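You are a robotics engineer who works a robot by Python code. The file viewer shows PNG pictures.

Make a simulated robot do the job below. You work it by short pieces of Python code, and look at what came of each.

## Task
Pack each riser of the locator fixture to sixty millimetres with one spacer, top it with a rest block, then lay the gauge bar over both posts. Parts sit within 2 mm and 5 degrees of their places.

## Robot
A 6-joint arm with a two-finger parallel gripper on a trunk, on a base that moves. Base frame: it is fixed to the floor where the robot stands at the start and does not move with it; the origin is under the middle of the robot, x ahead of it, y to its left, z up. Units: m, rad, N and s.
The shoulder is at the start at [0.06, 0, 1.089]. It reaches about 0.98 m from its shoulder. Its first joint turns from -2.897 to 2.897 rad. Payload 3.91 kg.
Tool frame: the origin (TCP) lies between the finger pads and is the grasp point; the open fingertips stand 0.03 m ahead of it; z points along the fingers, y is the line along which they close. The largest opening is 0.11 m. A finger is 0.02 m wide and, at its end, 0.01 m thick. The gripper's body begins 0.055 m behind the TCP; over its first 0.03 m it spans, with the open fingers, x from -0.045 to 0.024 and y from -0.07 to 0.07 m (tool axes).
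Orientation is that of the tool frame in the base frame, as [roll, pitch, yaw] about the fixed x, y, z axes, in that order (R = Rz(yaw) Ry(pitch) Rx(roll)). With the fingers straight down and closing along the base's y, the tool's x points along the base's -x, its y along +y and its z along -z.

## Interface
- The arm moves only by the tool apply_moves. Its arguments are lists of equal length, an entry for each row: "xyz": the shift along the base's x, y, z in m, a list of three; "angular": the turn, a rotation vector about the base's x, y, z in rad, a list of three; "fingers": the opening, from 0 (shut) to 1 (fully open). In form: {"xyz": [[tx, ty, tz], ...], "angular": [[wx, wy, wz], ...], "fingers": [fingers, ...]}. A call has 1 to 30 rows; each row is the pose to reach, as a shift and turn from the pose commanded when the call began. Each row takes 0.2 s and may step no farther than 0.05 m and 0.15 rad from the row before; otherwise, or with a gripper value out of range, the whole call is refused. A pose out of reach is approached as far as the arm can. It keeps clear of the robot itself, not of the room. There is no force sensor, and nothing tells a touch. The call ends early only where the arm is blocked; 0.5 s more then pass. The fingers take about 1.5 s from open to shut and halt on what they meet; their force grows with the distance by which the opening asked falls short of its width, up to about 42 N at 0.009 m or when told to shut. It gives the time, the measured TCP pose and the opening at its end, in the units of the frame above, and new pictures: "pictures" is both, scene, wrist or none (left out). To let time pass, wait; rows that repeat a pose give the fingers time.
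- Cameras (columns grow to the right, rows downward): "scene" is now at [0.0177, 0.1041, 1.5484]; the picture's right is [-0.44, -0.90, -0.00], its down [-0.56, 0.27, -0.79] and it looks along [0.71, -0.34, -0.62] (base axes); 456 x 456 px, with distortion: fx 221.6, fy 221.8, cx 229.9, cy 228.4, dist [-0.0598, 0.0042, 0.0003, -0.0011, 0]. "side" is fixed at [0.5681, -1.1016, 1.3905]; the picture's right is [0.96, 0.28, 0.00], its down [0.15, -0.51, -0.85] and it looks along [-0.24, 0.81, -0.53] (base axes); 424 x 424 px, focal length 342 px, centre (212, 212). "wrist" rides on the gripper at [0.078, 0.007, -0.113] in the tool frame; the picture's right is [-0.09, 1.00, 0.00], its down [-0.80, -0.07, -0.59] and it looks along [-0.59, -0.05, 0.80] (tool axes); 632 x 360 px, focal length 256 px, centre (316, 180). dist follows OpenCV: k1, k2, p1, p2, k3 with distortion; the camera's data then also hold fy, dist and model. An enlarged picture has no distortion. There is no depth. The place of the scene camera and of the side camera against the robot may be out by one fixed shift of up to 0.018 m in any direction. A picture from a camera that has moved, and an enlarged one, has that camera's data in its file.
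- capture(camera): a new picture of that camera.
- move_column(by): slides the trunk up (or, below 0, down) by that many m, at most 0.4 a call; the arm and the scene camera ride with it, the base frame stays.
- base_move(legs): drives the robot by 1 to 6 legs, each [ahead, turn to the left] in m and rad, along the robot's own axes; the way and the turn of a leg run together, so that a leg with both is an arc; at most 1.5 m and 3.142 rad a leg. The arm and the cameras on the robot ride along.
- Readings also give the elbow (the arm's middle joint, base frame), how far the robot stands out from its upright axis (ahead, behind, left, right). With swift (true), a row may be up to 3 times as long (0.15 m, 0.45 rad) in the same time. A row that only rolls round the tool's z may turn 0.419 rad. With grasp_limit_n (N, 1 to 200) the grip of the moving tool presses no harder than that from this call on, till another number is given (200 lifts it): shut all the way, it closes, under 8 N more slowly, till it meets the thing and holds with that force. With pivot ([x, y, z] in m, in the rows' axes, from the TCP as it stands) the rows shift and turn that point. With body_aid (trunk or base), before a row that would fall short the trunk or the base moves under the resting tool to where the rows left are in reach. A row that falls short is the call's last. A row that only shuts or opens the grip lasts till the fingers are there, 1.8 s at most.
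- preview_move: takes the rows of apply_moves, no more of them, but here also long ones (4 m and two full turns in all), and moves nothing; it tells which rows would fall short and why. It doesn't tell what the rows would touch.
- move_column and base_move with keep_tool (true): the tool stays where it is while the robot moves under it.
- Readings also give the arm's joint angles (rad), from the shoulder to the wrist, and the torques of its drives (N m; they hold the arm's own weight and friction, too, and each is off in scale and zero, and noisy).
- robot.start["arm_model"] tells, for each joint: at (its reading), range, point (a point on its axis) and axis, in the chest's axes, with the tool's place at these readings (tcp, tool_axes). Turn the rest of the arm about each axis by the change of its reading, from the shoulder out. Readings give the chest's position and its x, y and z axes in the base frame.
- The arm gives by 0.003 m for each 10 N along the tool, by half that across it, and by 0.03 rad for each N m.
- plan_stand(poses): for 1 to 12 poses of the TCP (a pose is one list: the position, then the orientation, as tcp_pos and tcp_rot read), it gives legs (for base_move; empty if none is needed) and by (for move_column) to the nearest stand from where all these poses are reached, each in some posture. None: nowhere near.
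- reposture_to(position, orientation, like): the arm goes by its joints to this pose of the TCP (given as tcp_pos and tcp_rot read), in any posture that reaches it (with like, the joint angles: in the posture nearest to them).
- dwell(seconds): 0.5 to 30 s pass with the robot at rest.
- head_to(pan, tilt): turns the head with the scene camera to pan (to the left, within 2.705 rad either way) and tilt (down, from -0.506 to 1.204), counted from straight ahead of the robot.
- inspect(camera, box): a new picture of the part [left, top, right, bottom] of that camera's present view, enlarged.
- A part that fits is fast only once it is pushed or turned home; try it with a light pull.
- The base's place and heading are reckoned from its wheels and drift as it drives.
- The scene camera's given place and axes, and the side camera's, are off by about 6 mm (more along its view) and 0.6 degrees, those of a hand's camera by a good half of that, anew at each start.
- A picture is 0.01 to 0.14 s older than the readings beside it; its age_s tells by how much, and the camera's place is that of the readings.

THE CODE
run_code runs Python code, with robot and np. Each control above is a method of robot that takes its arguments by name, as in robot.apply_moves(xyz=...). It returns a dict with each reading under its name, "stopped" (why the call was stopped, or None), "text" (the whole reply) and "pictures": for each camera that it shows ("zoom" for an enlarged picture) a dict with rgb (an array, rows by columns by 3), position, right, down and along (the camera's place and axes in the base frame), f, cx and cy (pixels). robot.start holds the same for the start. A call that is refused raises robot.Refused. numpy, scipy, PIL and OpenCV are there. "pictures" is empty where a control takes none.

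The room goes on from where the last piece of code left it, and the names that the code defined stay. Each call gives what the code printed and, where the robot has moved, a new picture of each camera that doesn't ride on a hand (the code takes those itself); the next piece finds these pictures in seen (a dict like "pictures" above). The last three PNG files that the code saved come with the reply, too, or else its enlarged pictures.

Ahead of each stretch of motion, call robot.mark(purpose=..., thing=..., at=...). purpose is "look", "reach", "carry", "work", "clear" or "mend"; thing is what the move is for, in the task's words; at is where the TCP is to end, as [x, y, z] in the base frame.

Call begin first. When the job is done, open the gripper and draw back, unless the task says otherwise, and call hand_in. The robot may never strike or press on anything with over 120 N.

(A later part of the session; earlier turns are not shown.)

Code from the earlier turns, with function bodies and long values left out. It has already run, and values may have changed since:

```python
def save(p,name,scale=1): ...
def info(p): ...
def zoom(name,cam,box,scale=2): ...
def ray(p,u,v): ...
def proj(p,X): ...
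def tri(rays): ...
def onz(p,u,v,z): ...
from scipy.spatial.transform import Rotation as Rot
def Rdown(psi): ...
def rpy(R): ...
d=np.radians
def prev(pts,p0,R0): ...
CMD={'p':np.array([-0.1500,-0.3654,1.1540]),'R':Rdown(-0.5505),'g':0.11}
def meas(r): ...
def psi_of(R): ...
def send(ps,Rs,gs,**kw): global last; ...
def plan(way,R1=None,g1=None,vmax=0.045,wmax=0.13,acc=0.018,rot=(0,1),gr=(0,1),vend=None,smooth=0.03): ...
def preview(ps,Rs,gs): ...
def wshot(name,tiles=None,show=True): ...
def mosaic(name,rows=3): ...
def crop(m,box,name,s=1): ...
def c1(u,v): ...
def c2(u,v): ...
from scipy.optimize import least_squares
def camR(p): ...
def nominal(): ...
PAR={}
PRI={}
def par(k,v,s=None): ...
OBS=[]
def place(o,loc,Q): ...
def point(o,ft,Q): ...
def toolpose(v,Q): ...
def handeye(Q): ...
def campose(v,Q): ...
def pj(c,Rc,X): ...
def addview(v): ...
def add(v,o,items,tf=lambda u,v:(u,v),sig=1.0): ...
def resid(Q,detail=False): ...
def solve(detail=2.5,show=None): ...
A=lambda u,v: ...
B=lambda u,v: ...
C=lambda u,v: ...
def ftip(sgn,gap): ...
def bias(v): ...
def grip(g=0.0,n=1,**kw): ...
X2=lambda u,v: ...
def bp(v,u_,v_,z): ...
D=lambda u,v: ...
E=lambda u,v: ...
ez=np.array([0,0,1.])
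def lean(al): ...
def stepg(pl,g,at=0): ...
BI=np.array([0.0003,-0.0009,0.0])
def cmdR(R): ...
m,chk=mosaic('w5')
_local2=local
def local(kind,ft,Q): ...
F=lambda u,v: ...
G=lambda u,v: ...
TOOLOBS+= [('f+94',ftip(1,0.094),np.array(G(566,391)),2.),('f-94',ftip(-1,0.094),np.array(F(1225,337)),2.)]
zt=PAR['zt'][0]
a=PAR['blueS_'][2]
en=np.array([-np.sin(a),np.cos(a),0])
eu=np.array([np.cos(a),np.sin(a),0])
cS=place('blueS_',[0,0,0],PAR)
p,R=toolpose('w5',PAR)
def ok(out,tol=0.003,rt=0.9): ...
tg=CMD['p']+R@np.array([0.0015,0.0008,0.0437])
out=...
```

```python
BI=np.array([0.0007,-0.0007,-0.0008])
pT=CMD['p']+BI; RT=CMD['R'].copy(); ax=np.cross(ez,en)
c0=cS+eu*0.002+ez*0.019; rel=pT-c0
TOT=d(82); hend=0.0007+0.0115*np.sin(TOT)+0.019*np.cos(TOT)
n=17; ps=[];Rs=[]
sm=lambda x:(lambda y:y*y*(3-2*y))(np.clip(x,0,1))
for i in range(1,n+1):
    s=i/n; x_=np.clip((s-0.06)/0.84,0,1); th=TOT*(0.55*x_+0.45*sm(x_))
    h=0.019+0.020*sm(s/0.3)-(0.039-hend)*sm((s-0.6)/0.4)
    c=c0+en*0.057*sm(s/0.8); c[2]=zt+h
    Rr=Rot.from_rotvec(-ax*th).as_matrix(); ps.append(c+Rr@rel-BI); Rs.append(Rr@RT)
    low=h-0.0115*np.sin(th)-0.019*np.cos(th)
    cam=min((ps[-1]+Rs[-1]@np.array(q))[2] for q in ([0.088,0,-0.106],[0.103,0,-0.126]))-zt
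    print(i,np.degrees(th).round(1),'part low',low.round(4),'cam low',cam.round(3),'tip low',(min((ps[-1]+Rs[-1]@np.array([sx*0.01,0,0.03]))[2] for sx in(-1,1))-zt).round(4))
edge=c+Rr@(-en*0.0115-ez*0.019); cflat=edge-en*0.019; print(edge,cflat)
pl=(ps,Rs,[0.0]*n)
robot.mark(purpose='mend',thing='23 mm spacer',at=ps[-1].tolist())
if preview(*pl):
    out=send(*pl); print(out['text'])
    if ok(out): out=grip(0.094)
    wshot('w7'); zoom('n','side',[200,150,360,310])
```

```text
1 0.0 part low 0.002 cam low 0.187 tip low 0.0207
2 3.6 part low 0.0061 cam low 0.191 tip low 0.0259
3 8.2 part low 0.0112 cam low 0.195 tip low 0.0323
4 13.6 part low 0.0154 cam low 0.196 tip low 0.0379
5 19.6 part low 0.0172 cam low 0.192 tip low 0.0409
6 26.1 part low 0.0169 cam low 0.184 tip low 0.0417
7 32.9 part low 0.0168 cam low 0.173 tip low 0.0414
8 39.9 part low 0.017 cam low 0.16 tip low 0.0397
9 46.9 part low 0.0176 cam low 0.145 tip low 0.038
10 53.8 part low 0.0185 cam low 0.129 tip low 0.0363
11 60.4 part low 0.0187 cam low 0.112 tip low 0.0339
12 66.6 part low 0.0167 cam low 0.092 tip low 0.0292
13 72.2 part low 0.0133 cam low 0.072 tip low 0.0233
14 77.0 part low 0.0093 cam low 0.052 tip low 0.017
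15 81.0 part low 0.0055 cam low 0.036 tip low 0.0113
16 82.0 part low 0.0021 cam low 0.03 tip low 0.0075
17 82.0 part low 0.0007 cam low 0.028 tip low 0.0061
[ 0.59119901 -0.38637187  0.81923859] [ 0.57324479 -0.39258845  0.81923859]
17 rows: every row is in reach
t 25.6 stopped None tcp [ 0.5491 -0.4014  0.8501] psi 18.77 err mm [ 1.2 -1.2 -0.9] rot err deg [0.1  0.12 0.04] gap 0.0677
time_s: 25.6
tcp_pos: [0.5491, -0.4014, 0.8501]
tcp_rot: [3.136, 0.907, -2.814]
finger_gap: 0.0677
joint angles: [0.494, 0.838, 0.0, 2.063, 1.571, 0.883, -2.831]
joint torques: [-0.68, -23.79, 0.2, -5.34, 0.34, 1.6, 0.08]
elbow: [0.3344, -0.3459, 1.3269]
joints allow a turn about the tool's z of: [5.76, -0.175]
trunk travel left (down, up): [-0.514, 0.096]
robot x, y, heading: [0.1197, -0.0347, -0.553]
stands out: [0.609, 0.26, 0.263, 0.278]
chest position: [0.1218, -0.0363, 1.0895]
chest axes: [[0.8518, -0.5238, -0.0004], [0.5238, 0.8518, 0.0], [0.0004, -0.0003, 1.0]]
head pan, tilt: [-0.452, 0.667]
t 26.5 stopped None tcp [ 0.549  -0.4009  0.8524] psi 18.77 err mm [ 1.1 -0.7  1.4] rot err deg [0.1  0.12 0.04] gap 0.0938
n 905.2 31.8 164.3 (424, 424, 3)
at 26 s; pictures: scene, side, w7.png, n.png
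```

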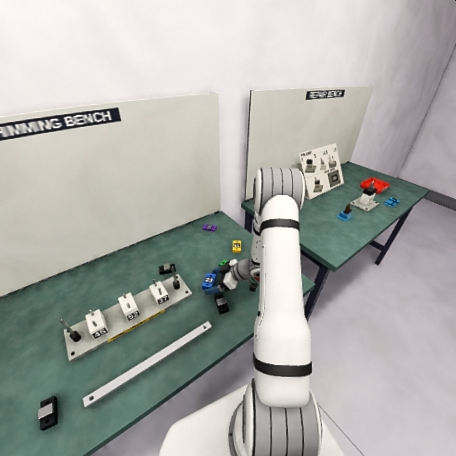

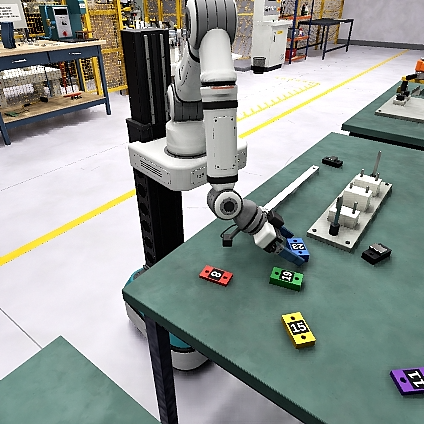

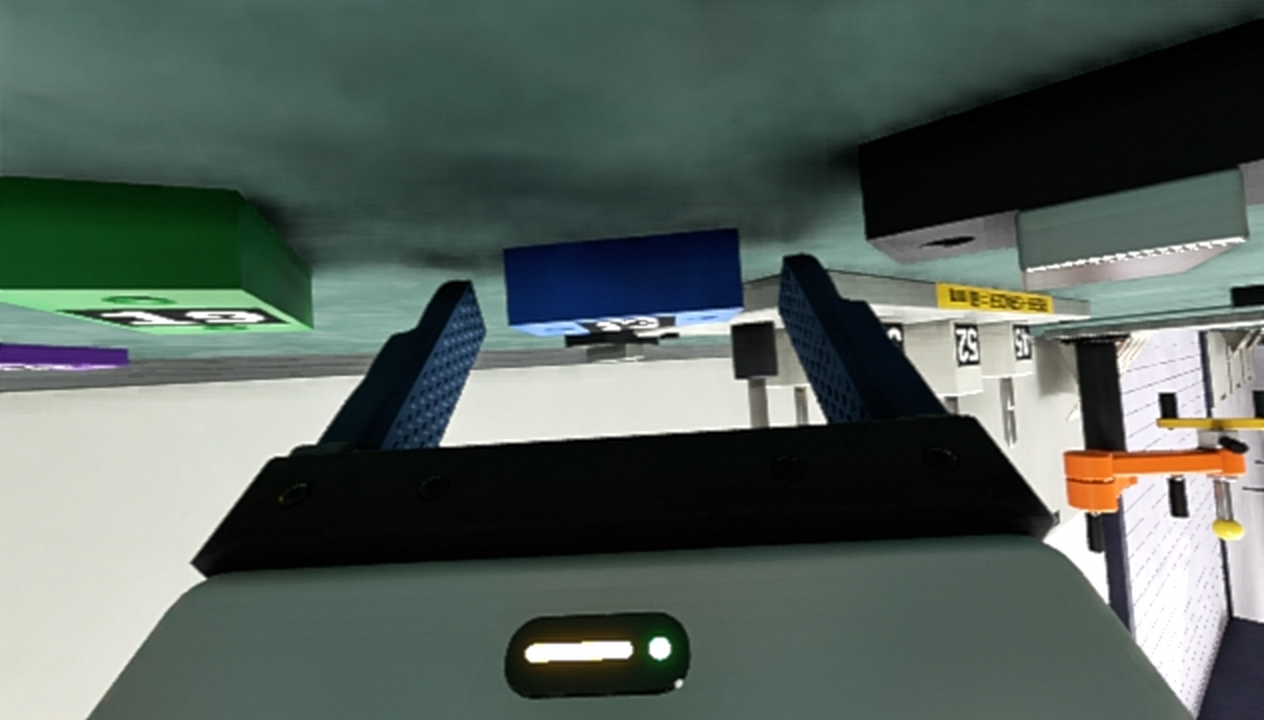

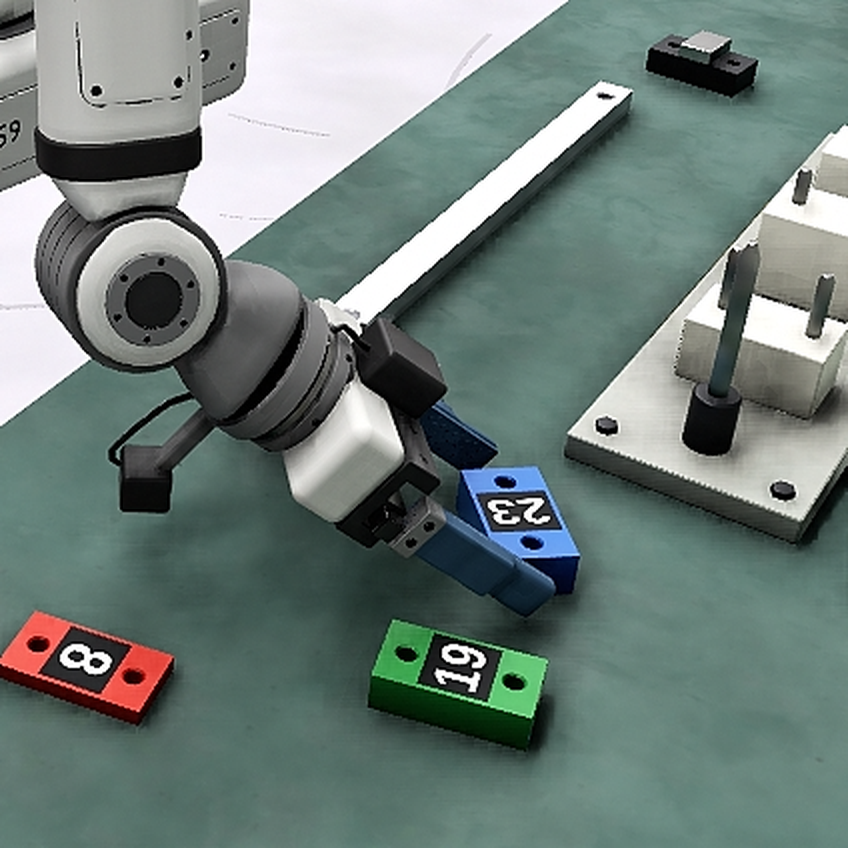

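```python
m,chk=mosaic('w7'); crop(m,(400,250,1900,800),'c1.png',1)
```

```text
at 26 s; pictures: c1.png
```

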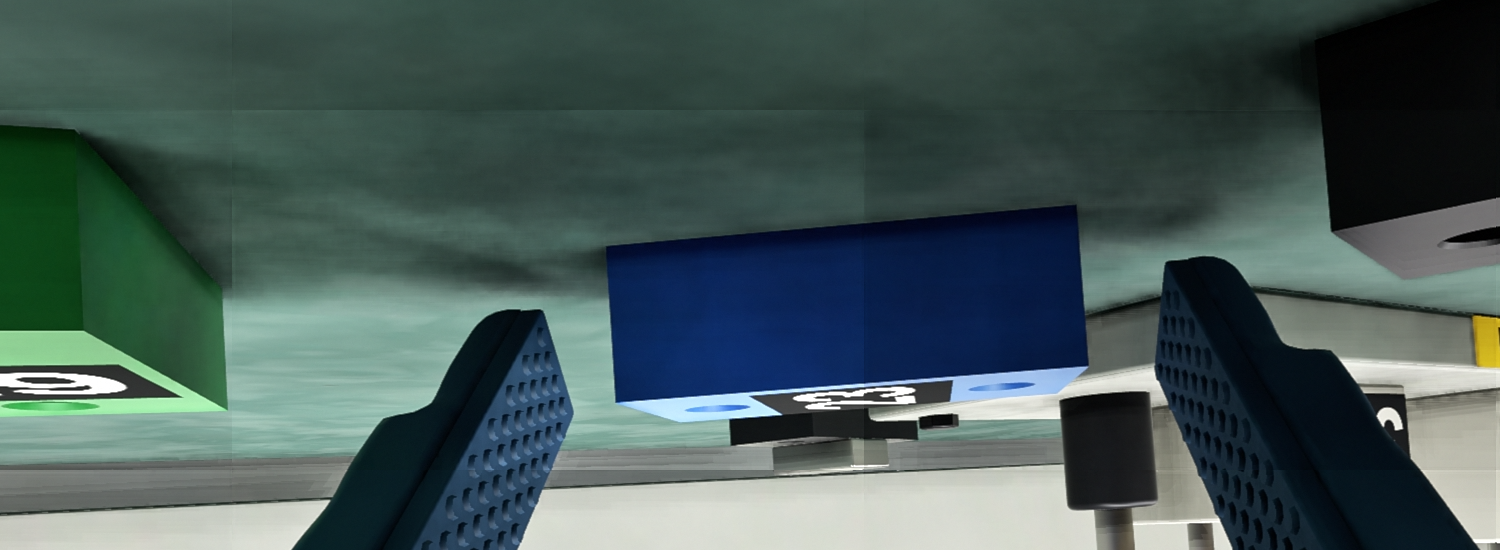

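```python
H_=lambda u,v:(400+u,250+v)
par('blue_',[0.573,-0.392,a],1)
add('w7','blue_',[(('b',1,-1),(606.5,247)),(('b',-1,-1),(1076.5,205)),(('t',1,-1),(615,402)),(('t',-1,-1),(1088,365.5)),(('t',1,1),(680,422))],H_)
add('w7','green',[(('b',-1,1),(74,130)),(('t',-1,1),(83,331)),(('t',1,1),(228,410)),(('b',1,1),(222,288))],H_,1.5)
add('w7','k1',[(('b',1,-1),(1315,40)),(('t',1,-1),(1331,231)),(('t',1,1),(1404,279))],H_,1.5)
solve(show=['he_t','he_r','zt','sp','rb','blue_','k1','green','fing','v_w7'])
for v in ('w5','w7'): print((bias(v)[0]*1e3).round(2),np.degrees(bias(v)[1]).round(2))
zt=PAR['zt'][0]; cB=place('blue_',[0,0,0],PAR); aB=PAR['blue_'][2]
BI=np.array([0.0004,-0.0009,0.0])
tip0=CMD['p']+CMD['R'][:,2]*0.03; tip1=cB+ez*0.0065-BI; print(tip0,tip1,np.degrees(aB))
R1=cmdR(Rdown(aB+np.pi/2)); rv=Rot.from_matrix(R1@CMD['R'].T).as_rotvec()
n=10; ps=[];Rs=[]
for i in range(1,n+1):
    s=i/n; f_=0.45*s+0.55*sm(s); R_=Rot.from_rotvec(rv*f_).as_matrix()@CMD['R']; t_=tip0+(tip1-tip0)*f_; t_[2]+=0.003*np.sin(np.pi*f_)
    ps.append(t_-R_[:,2]*0.03);Rs.append(R_)
print([round(min((p+R@np.array([sx*0.01,0,0.03]))[2] for sx in(-1,1))-zt,4) for p,R in zip(ps,Rs)])
pl=(ps,Rs,[CMD['g']]*n)
robot.mark(purpose='mend',thing='23 mm spacer',at=ps[-1].tolist())
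if preview(*pl):
    out=send(*pl); ok(out); print(out['joint angles']); wshot('w8')
```

```text
rms 0.56
tool f-110 [ 3.1 -1. ]
he_t [1.61 1.4  0.04] +- [0.39 0.24 0.56]
he_r [ 0.14  3.63 -5.69] +- [0.97 1.23 1.66]
zt [819.28] +- [0.46]
sp [68.15 38.07 46.14] +- [0.17 0.12 0.13]
rb [68.22 33.9  17.86] +- [0.18 0.11 0.1 ]
blue_ [  574.4   -392.12 -1222.44] +- [0.4  0.27 5.45]
k1 [ 476.   -335.07 -627.31] +- [0.34 0.33 2.24]
green [ 558.3  -503.   -107.31] +- [0.32 0.35 2.31]
fing [10.34 29.89  0.89] +- [0.43 0.48 0.25]
v_w7 [ 0.01  0.16  0.21  0.16  0.5  -0.26] +- [0.35 0.28 0.3  1.24 1.27 1.32]
[ 0.8  -0.72 -0.73] [0.16 0.24 0.14]
[ 1.1  -0.5   1.66] [0.11 0.15 0.02]
[ 0.57026573 -0.39252977  0.83250366] [ 0.57400097 -0.39122039  0.82577846] -70.04065694808766
[np.float64(0.0058), np.float64(0.0066), np.float64(0.0074), np.float64(0.0081), np.float64(0.0085), np.float64(0.0084), np.float64(0.0081), np.float64(0.0075), np.float64(0.0069), np.float64(0.0065)]
10 rows: every row is in reach
t 29.3 stopped None tcp [ 0.5757 -0.3915  0.8564] psi 19.86 err mm [ 1.7 -0.3  0.6] rot err deg [0.07 0.01 0.1 ] gap 0.0938
[0.127, 0.735, 0.0, 1.873, 0.002, 0.531, -1.026]
at 29 s; pictures: scene, side, w8.png
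```

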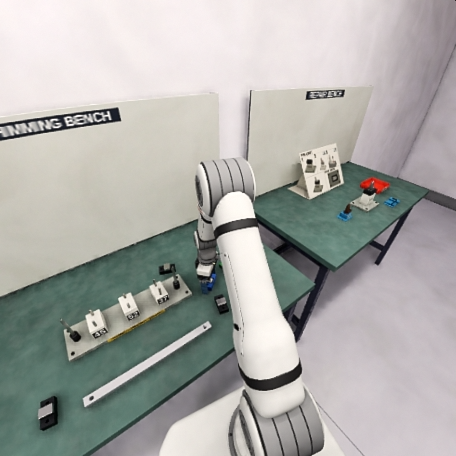

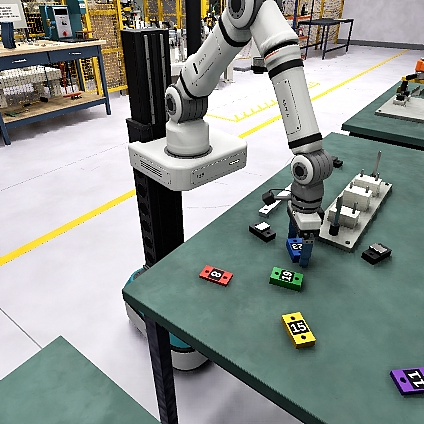

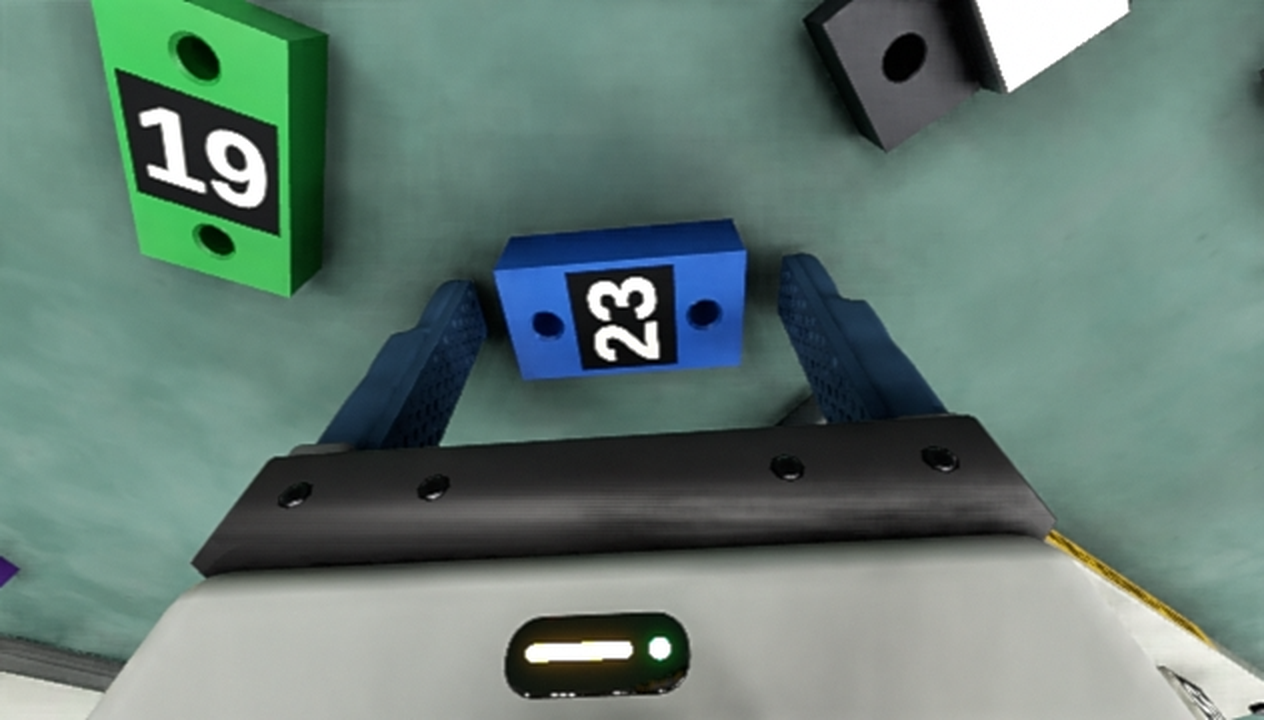

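```python
out=grip(0.0,grasp_limit_n=35)
wshot('w9',show=False); m,chk=mosaic('w9'); crop(m,(900,350,1650,850),'c1.png',2)
zt=PAR['zt'][0]
print('boltNR',bp('w1',*A(470,70),PAR['boltFR'][2]),'boltFR',PAR['boltFR'])
for z in (0.945,0.95,0.955): print('post',bp('w1',*A(1093,270),z))
print('post collar',[bp('w1',*A(798,160),z).round(4) for z in (0.86,0.865)])
```

```text
t 30.8 stopped None tcp [ 0.5761 -0.392   0.855 ] psi 19.86 err mm [ 2.1 -0.8 -0.8] rot err deg [0.13 0.04 0.1 ] gap 0.0681
boltNR [ 0.61233422 -0.30066678  0.83887707] boltFR [ 0.69665675 -0.3323067   0.83887707]
post [ 0.6656243  -0.29784741  0.945     ]
post [ 0.66251966 -0.29781808  0.95      ]
post [ 0.65941502 -0.29778874  0.955     ]
post collar [array([ 0.6633, -0.2975,  0.86  ]), array([ 0.6613, -0.2974,  0.865 ])]
at 31 s; pictures: scene, side, c1.png
```

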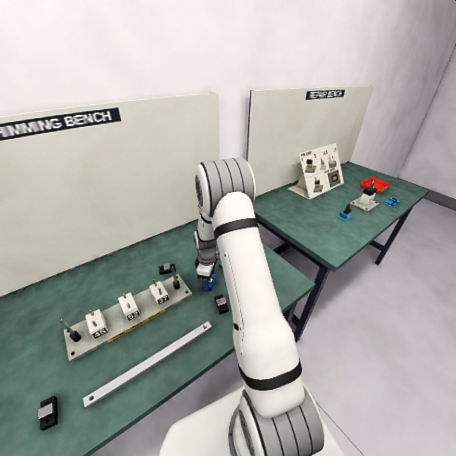

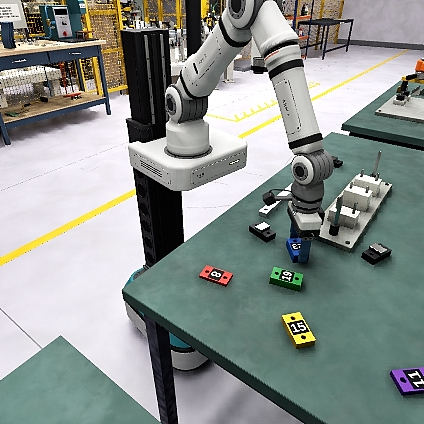

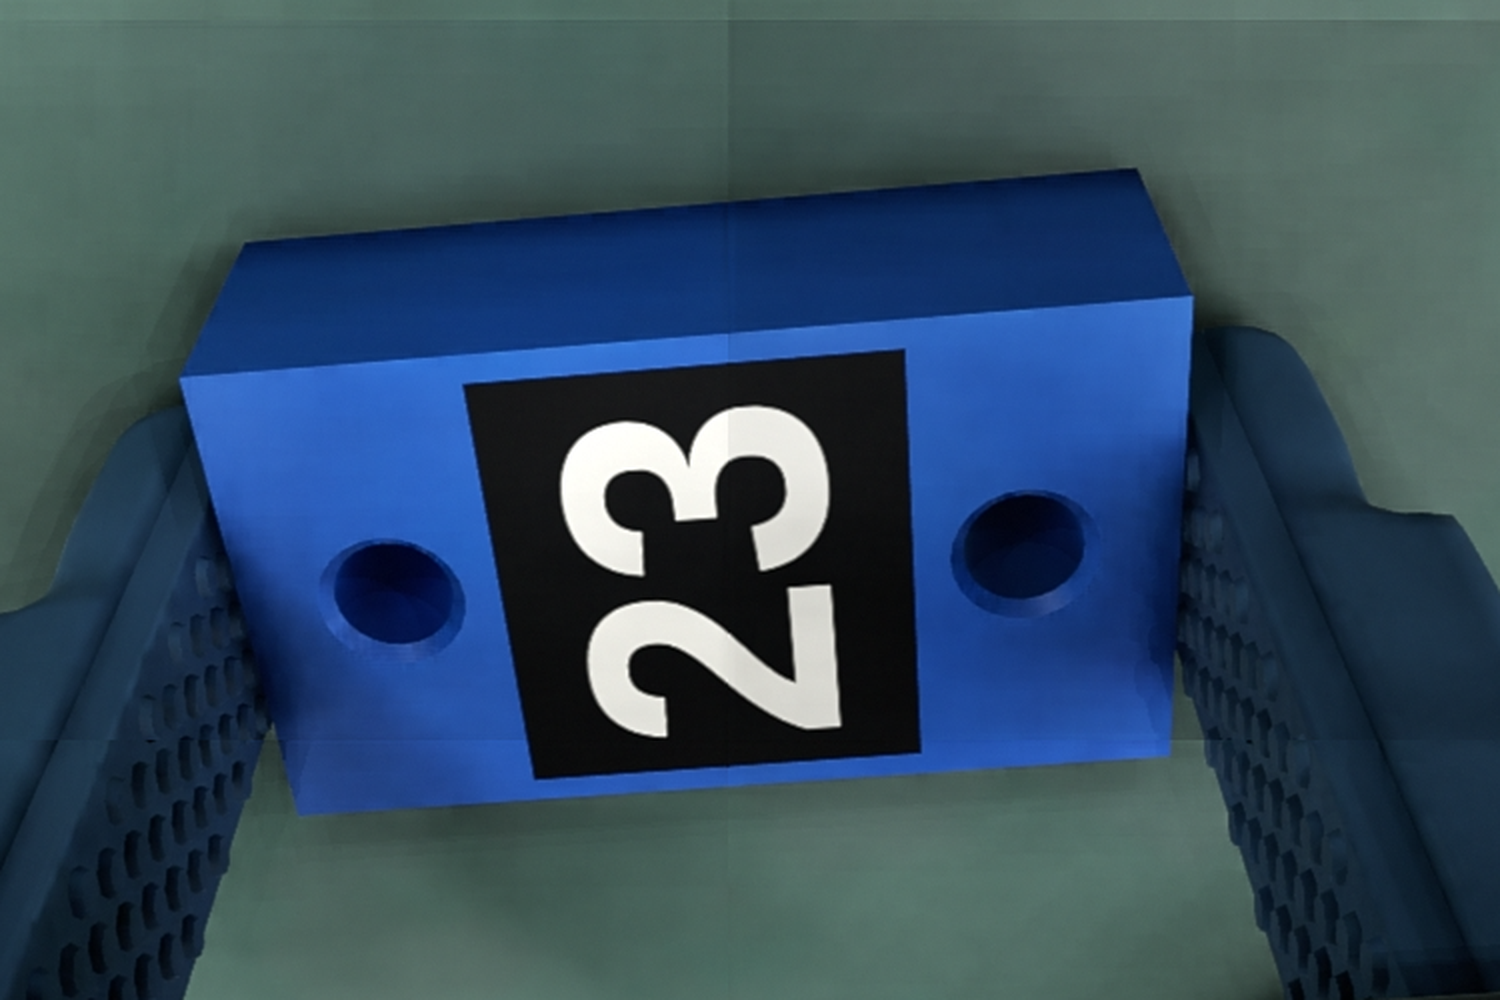

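```python
def inhand(kind,items,tf,R0,t0,quiet=False):
    """pose of a held part in the tool frame"""
    t,Rc=handeye(PAR); L=np.array([local(kind,ft,PAR) for ft,_ in items]); U=np.array([tf(*uv) for _,uv in items])
    f=lambda x:(pj(t,Rc,L@(Rot.from_rotvec(x[3:]).as_matrix()@R0).T+x[:3])-U).ravel()
    s=least_squares(f,np.r_[t0,0,0,0],x_scale=1e-3); sd=np.sqrt(np.diag(np.linalg.inv(s.jac.T@s.jac)))*0.6
    if not quiet: print('in hand: bottom centre mm',(s.x[:3]*1e3).round(2),'rot deg',np.degrees(s.x[3:]).round(2),'+-',(sd[:3]*1e3).round(2),np.degrees(sd[3:]).round(2),'max res',np.abs(s.fun).max().round(1))
    return s.x[:3],Rot.from_rotvec(s.x[3:]).as_matrix()@R0
R_END=np.array([[0,-1,0],[-1,0,0],[0,0,-1.]])  # part u = -y tool, v = -x tool
R_WID=np.diag([-1.,1,-1])
I_=lambda u,v:(900+u/2,350+v/2)
blueH=[(('t',1,-1),(180,379)),(('t',-1,-1),(1193,295)),(('t',-1,1),(1170,756)),(('t',1,1),(299,816)),(('b',1,-1),(246,242)),(('b',-1,-1),(1137,168)),(('h',1),(392,600)),(('h',-1),(1025,552.5))]
hb=inhand('blue',blueH,I_,R_END,[0,0,0.036])
# rough fixture + clearance checker
FX={'c':np.array([0.6613,-0.2976])+0.1785*np.array([0.351,0.936]),'a':d(-20.7),'post':0.1785,'s':0.109,'zp':zt+0.015}
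def fx(u,v,h=0):
    c,s=np.cos(FX['a']),np.sin(FX['a']); return np.array([FX['c'][0]+c*u-s*v,FX['c'][1]+s*u+c*v,FX['zp']+h])
STACK={-1:0.076,0:0.076,1:0.076}
def obstacles():
    O={}
    for sg in(-1,1): O['post%d'%sg]=np.array([fx(0.005*np.cos(q),sg*FX['post']+0.005*np.sin(q),h) for h in np.arange(0.02,0.1201,0.005) for q in np.arange(0,6.28,0.785)])
    for i in(-1,0,1): O['riser%d'%i]=np.array([fx(u,i*FX['s']+v,h) for u in np.linspace(-0.036,0.036,9) for v in np.linspace(-0.022,0.022,6) for h in (0.02,0.04,0.06,STACK[i])])
    return O
def clear(pl,part=None,skip=()):
    O=obstacles(); best={}
    P_=[CMD['p']]+list(pl[0]);R_=[CMD['R']]+list(pl[1]);G_=[CMD['g']]+list(pl[2])
    for i in range(len(P_)-1):
      for f_ in (0.33,0.66,1):
        p=P_[i]+(P_[i+1]-P_[i])*f_+BI; R=Rot.from_rotvec(Rot.from_matrix(R_[i+1]@R_[i].T).as_rotvec()*f_).as_matrix()@R_[i]
        g=part[1]*2 if part is not None else max(G_[i],G_[i+1])
        B_={'body':([-0.045,-0.07,-0.085],[0.026,0.07,-0.055]),'white':([-0.05,-0.07,-0.125],[0.04,0.07,-0.085]),'cam':([0.04,-0.015,-0.145],[0.105,0.025,-0.102]),
            'f+':([-0.01,g/2,-0.055],[0.01,g/2+0.016,0.03]),'f-':([-0.01,-g/2-0.016,-0.055],[0.01,-g/2,0.03])}
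        if part is not None: B_['part']=([-part[0],-part[1],part[2]-0.026],[part[0],part[1],part[2]])
        for on,X in O.items():
            if on in skip: continue
            q=(X-p)@R
            for bn,(lo,hi) in B_.items():
                dd=np.linalg.norm(np.maximum(0,np.maximum(np.array(lo)-q,q-np.array(hi))),axis=1).min()
                if dd<best.get(on,(9,))[0]: best[on]=(round(dd,3),bn,i)
    print('clearance',{k:v for k,v in best.items() if v[0]<0.05}); return min(v[0] for v in best.values())
BI=np.array([0.0009,-0.0007,0.0])
hov=fx(0,-FX['s'],0.076+0.063+0.036)-BI
pl=plan([CMD['p']+[0,0,0.075],[0.60,-0.345,1.01],hov+[-0.012,-0.015,0.008],hov],cmdR(Rdown(FX['a']+np.pi/2)),rot=(0.2,0.92),smooth=0.04)
robot.mark(purpose='carry',thing='23 mm spacer to riser 37',at=(fx(0,-FX['s'],0.037+0.036)).tolist())
if clear(pl,(0.019,0.034,0.036))>0.012 and preview(*pl):
    out=send(*pl); ok(out); wshot('w10'); m,chk=mosaic('w10'); crop(m,(700,0,1900,900),'c1.png',1.3)
```

```text
in hand: bottom centre mm [ 1.89  0.13 36.55] rot deg [-0.11 -0.06 -0.3 ] +- [0.09 0.05 0.12] [0.18 0.18 0.1 ] max res 0.9
clearance {'post-1': (np.float64(0.023), 'part', 7)}
12 rows: every row is in reach
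t 34.2 stopped None tcp [ 0.6856 -0.2315  1.0103] psi 69.08 err mm [1.1 0.3 1. ] rot err deg [-0.04  0.09 -0.02] gap 0.0681
at 34 s; pictures: scene, side, w10.png, c1.png
```

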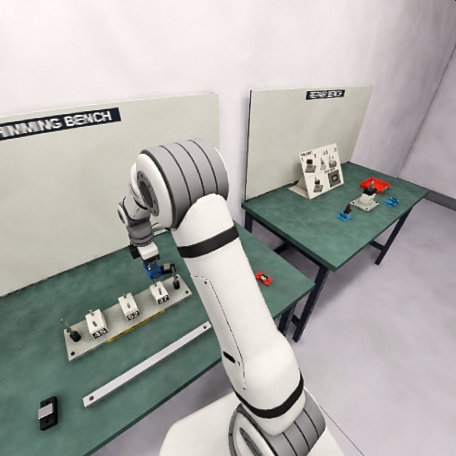

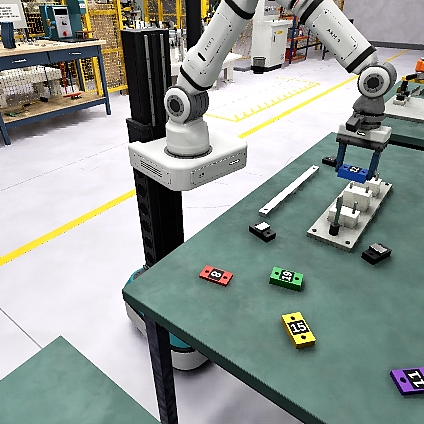

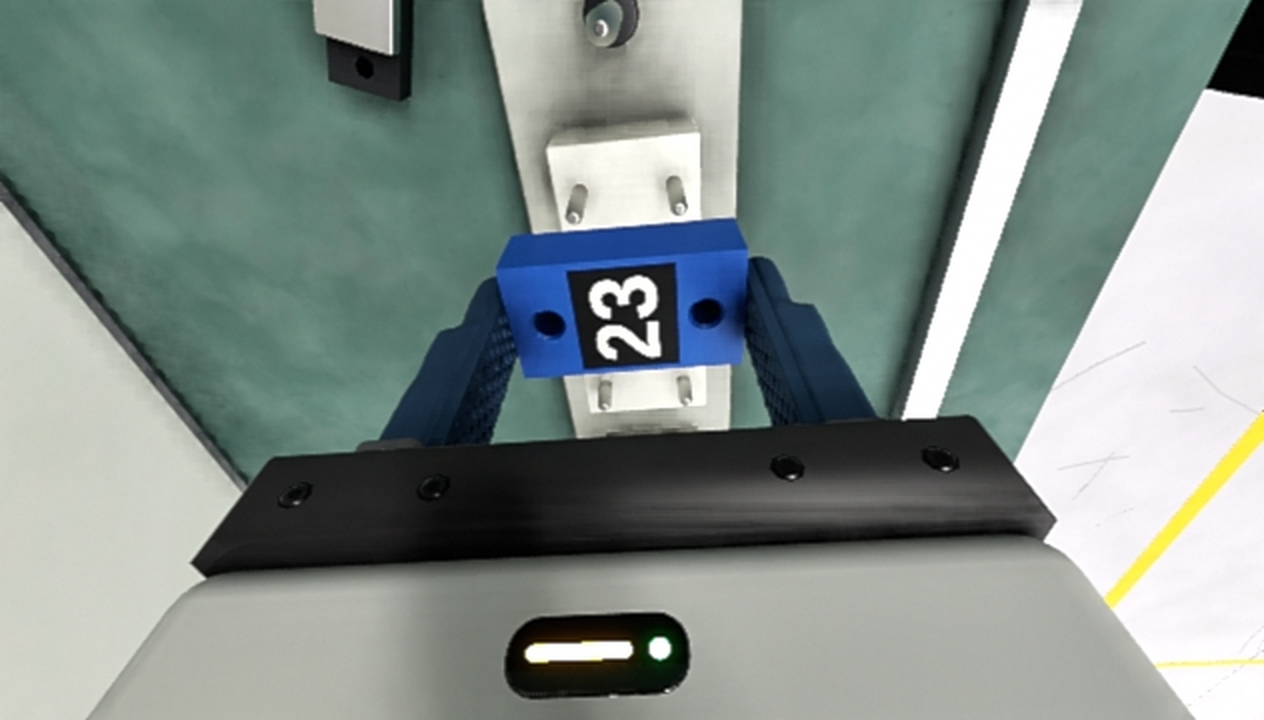

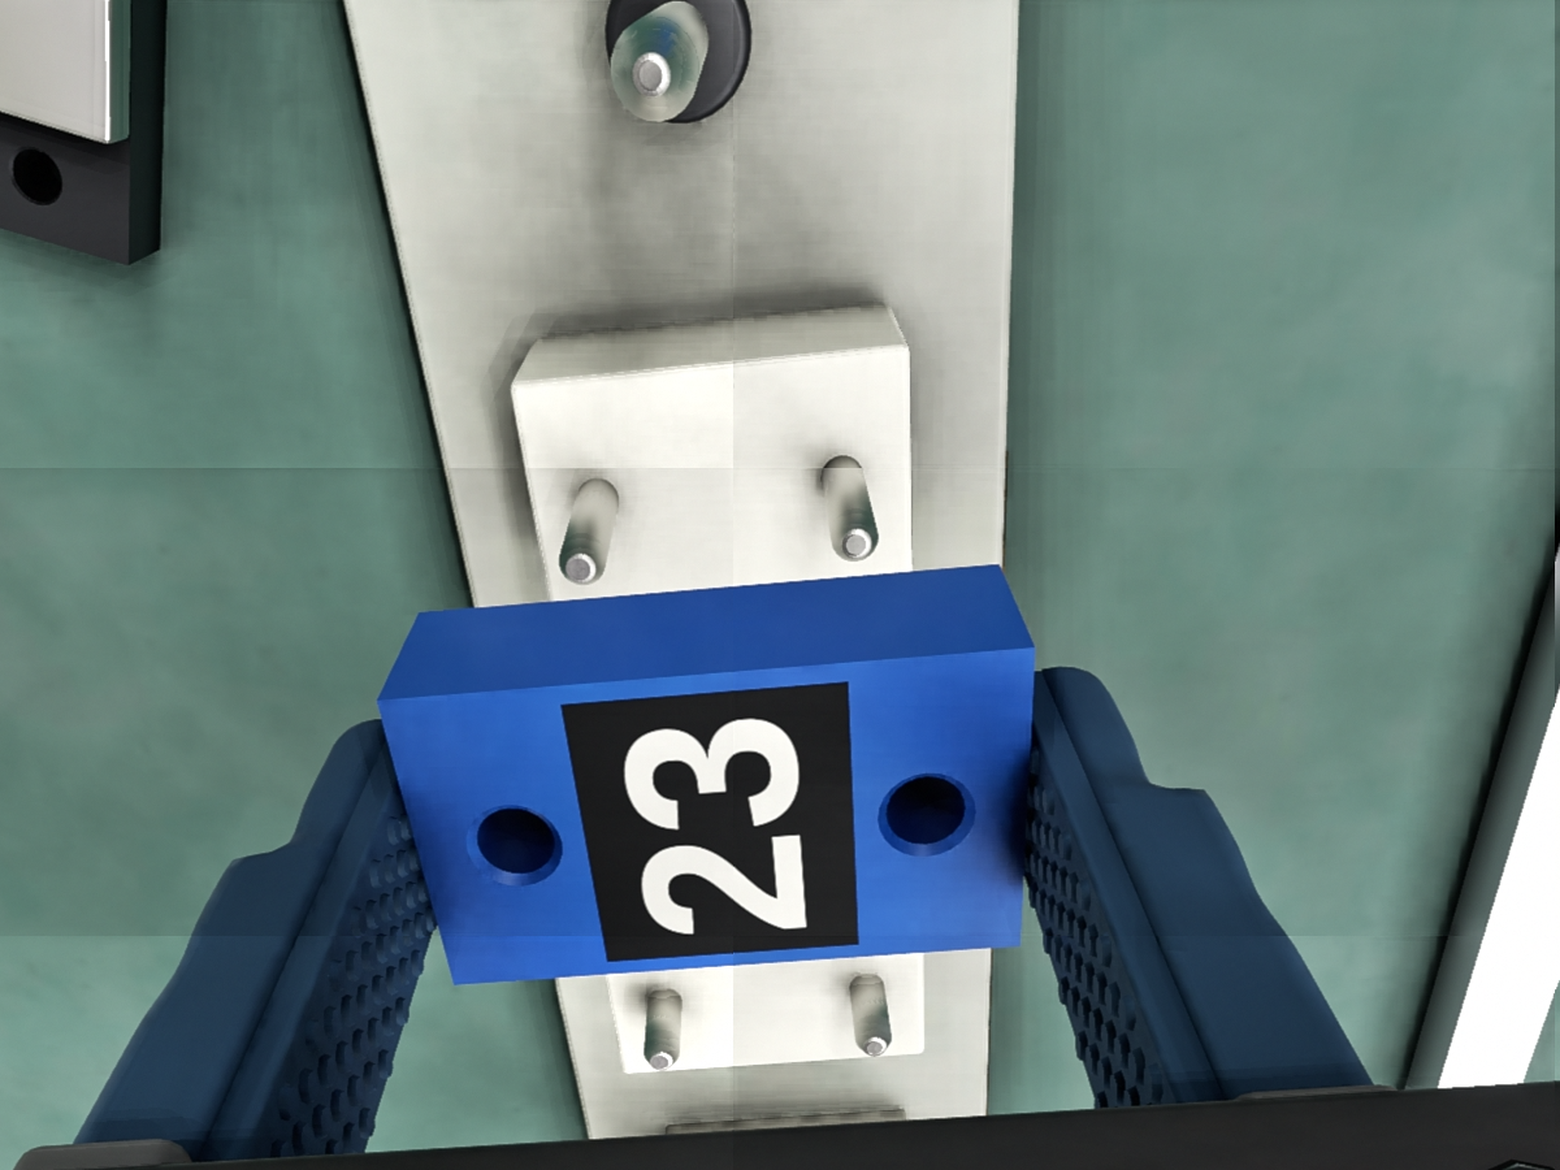

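```python
RH={-1:0.037,0:0.052,1:0.045}
par('fix',[*FX['c'],FX['a']],1)
par('fd',[0.109,0.1785,0.091,0.133,0.015],np.array([0.005,0.005,0.01,0.01,0.003])) # riser pitch, post offset, pin tip h, post tip h, plate
par('rd',[0.072,0.044],0.01); par('bo',[0.045,0.2,0.0195],0.02)
_local3=local
def local(kind,ft,Q):
    if kind=='fix':
        s,po,hp,hq,pt=Q['fd']
        if ft[0]=='pin': return np.array([ft[2]*Q['sp'][2]/2,ft[1]*s,hp])
        if ft[0]=='pinb': return np.array([ft[2]*Q['sp'][2]/2,ft[1]*s,pt+RH[ft[1]]])
        if ft[0]=='post': return np.array([0,ft[1]*po,hq])
        if ft[0]=='bolt': return np.array([ft[1]*Q['bo'][0],ft[2]*Q['bo'][1],Q['bo'][2]])
        if ft[0] in('rt','rb'): return np.array([ft[2]*Q['rd'][0]/2,ft[1]*s+ft[3]*Q['rd'][1]/2,pt+(RH[ft[1]] if ft[0]=='rt' else 0)])
    return _local3(kind,ft,Q)
OBS[:]=[(v,'fix',('bolt',1,-1),uv,sg) if o=='free' else (v,o,ft,uv,sg) for v,o,ft,uv,sg in OBS]; PAR.pop('boltFR');PRI.pop('boltFR')
add('w1','fix',[(('bolt',-1,-1),(471,70)),(('post',-1),(1093,270))],A)
J=lambda u,v:(700+u/1.3,v/1.3)
add('w10','fix',[(('pin',-1,1),(580.5,567.5)),(('pin',-1,-1),(856,543.5)),(('pin',0,1),(659.5,1060)),(('pin',0,-1),(875,1047)),(('post',-1),(651,74.5))],J)
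add('w10','fix',[(('rt',-1,1,-1),(511,384)),(('rt',-1,-1,-1),(909.5,345)),(('rb',-1,1,-1),(539,338)),(('rb',-1,-1,-1),(890,305)),(('rt',0,1,1),(623,1074)),(('rt',0,-1,1),(923,1054)),(('pinb',-1,1),(597,499)),(('pinb',-1,-1),(843,476))],J,2.)
add('w10','k2',[(('t',1,1),(128,265)),(('b',1,1),(160,250)),(('h',1),(37,176))],J)
solve(show=['he_t','he_r','zt','sp','fix','fd','rd','bo','v_w10'])
print('bias',(bias('w10')[0]*1e3).round(2),np.degrees(bias('w10')[1]).round(2))
blueH2=[(('t',1,-1),(378,700)),(('t',-1,-1),(1034.5,646.5)),(('t',-1,1),(1019.5,946)),(('t',1,1),(455,985)),(('b',1,-1),(420,612.5)),(('b',-1,-1),(999,564.5)),(('h',1),(515,845.5)),(('h',-1),(926.5,814))]
hb=inhand('blue',blueH,I_,R_END,[0,0,0.036]); hb=inhand('blue',blueH2,J,R_END,[0,0,0.036])
def target(v,hand,goal,psi):
    """commanded pose that brings the held part's bottom centre to goal, level, heading psi (uses the offset seen in view v)"""
    t,Rh=hand; bp_,br_=bias(v); Rw=Rot.from_euler('z',psi).as_matrix()@Rh.T
    return np.array(goal)-Rw@t-bp_,Rot.from_rotvec(br_).as_matrix().T@Rw
def seat(i,extra=0): return place('fix',[0,i*PAR['fd'][0],PAR['fd'][4]+RH[i]+extra],PAR)
p,R=toolpose('w10',PAR)
for sg in(-1,1):
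    hole=p+R@(hb[0]+hb[1]@np.array([sg*0.023,0,0])); pin=point('fix',('pin',-1,sg),PAR); print('pin - hole mm',((pin-hole)*1e3).round(2))
pt,Rt=target('w10',hb,seat(-1),PAR['fix'][2]); print(pt-CMD['p'],np.degrees(Rot.from_matrix(Rt@CMD['R'].T).as_rotvec()))
```

```text
rms 0.57
tool f-110 [ 3.2 -1.1]
he_t [1.34 1.45 0.11] +- [0.28 0.22 0.53]
he_r [ 0.66  4.18 -5.69] +- [0.88 1.04 1.53]
zt [819.45] +- [0.44]
sp [68.03 38.   46.05] +- [0.14 0.11 0.11]
fix [ 724.82 -130.05 -360.14] +- [0.65 0.98 2.06]
fd [109.82 179.65  89.22 131.95  16.54] +- [0.64 0.98 1.09 0.58 1.28]
rd [71.06 43.09] +- [0.56 0.57]
bo [ 44.93 199.46  19.3 ] +- [0.22 0.99 0.53]
v_w10 [-0.53 -0.37  0.75 -0.28 -0.77 -0.56] +- [0.4  0.39 0.46 1.31 1.33 1.27]
bias [ 0.55 -0.09  1.77] [-0.05  0.04 -0.06]
in hand: bottom centre mm [ 1.83  0.12 36.42] rot deg [-0.07 -0.05 -0.3 ] +- [0.09 0.05 0.12] [0.18 0.18 0.1 ] max res 0.9
in hand: bottom centre mm [ 1.69  0.09 36.65] rot deg [-0.01 -0.18 -0.25] +- [0.09 0.05 0.12] [0.18 0.18 0.1 ] max res 0.7
pin - hole mm [  1.68   0.66 -65.71]
pin - hole mm [  1.75   0.69 -65.77]
[ 0.00176688  0.00070073 -0.10141751] [-0.03960663  0.08733385  0.07053456]
at 34 s; pictures: none, as the robot has not moved
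```

```python
def lower(pt,Rt,ztop,first=0.008,g=None):
    """from the hover: correct sideways first, slow down before the tips at TCP height ztop, stop 'first' below them"""
    p0=CMD['p']; z0=p0[2]; z1=ztop-first; zs=[]; z=z0; v=0.0
    while z>z1+1e-6:
        v=min(v+0.009,0.03,max(0.005,np.sqrt(max(0,2*0.005*(z-ztop-0.004)))-0.002)); z=z-v; zs.append(z)
    zs=np.array(zs); zs=z0+(zs-z0)*(z1-z0)/(zs[-1]-z0)
    rv=Rot.from_matrix(Rt@CMD['R'].T).as_rotvec(); fr=[sm((z0-z)/max(1e-3,(z0-ztop-0.012))) for z in zs]
    ps=[np.array([*(p0+(pt-p0)*f_)[:2],z]) for f_,z in zip(fr,zs)]; Rs=[Rot.from_rotvec(rv*f_).as_matrix()@CMD['R'] for f_ in fr]
    return ps,Rs,[CMD['g']]*len(ps)
BI=bias('w10')[0]
engage=PAR['fd'][2]-PAR['fd'][4]-RH[-1]; print('pin length',engage)
pl=lower(pt,Rt,pt[2]+engage); print([round(p[2]-pt[2]-engage,4) for p in pl[0]])
out=send(*pl); print(out['joint torques'])
good=ok(out,0.0028,0.6)
wshot('w11'); zoom('n','side',[320,160,390,230])
```

```text
pin length 0.03567701674265273
[np.float64(0.057), np.float64(0.0396), np.float64(0.0235), np.float64(0.0125), np.float64(0.0065), np.float64(0.0017), np.float64(-0.0032), np.float64(-0.008)]
t 36.0 stopped None tcp [ 0.6871 -0.232   0.9356] psi 69.08 err mm [ 0.8 -0.9  0.1] rot err deg [ 0.05  0.12 -0.1 ] gap 0.0681
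[-0.93, -24.35, 0.19, -9.32, -0.08, 0.0, 0.07]
n 2069.0 -654.2 315.0 (424, 424, 3)
at 36 s; pictures: scene, side, w11.png, n.png
```

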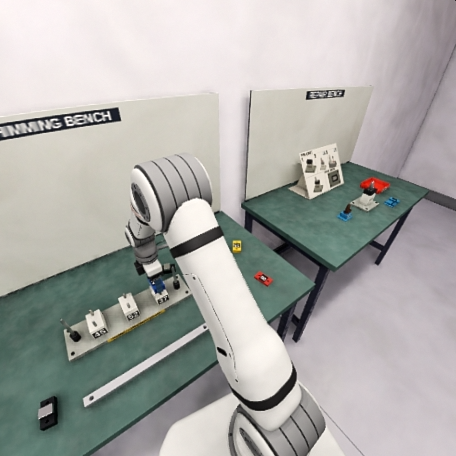

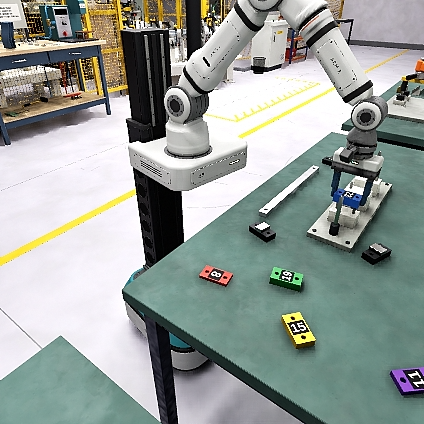

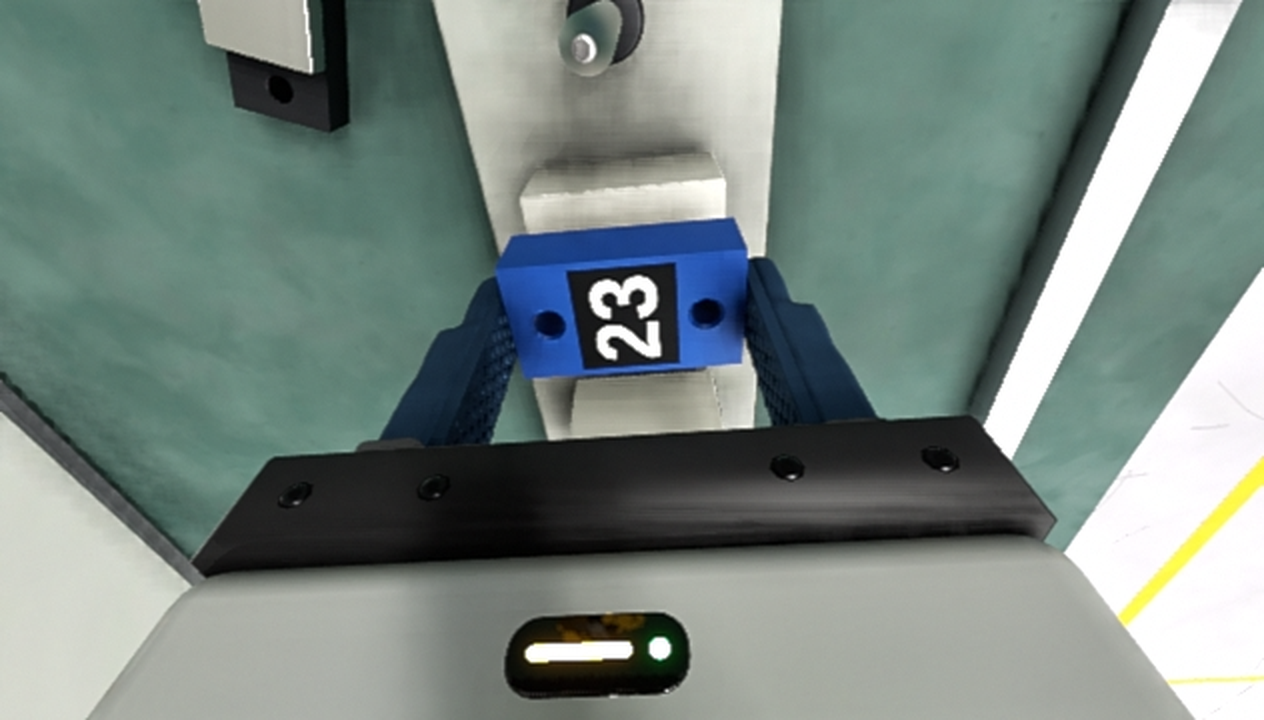

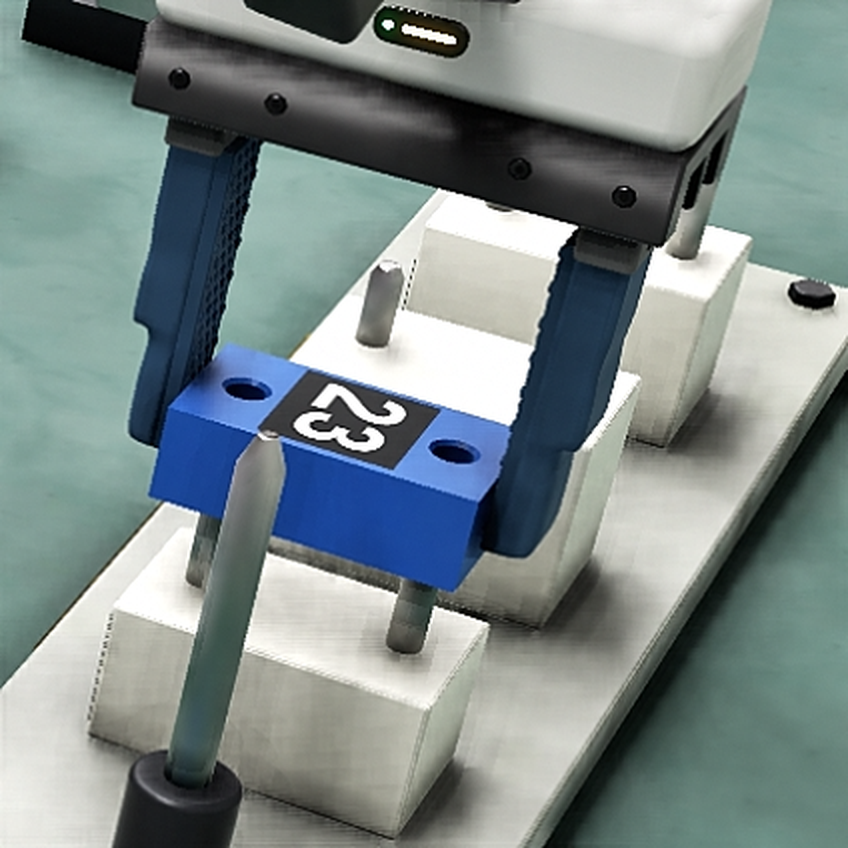

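```python
tg=CMD['p'].copy(); tg[2]=0.9085
out=send(*plan([tg],acc=0.008,vend=0.003,vmax=0.011)); print(out['joint torques'])
if ok(out,0.0035,0.8):
    robot.mark(purpose='clear',thing='23 mm spacer',at=(tg+[0,0,0.1]).tolist())
    out=grip(0.096)
wshot('w12'); m,chk=mosaic('w12'); crop(m,(800,0,1700,900),'c1.png',1.3); zoom('n','side',[320,170,390,240])
```

```text
t 37.3 stopped None tcp [ 0.6863 -0.2316  0.9097] psi 69.08 err mm [ 0.  -0.5  1.2] rot err deg [ 0.   0.  -0.1] gap 0.0681
[-1.16, -24.12, 0.28, -8.65, 0.02, -0.03, 0.08]
t 38.3 stopped None tcp [ 0.6875 -0.2325  0.9098] psi 69.08 err mm [ 1.2 -1.4  1.3] rot err deg [ 0.   0.  -0.1] gap 0.0959
n 2069.0 -654.2 254.4 (424, 424, 3)
at 38 s; pictures: scene, side, w12.png, c1.png, n.png
```

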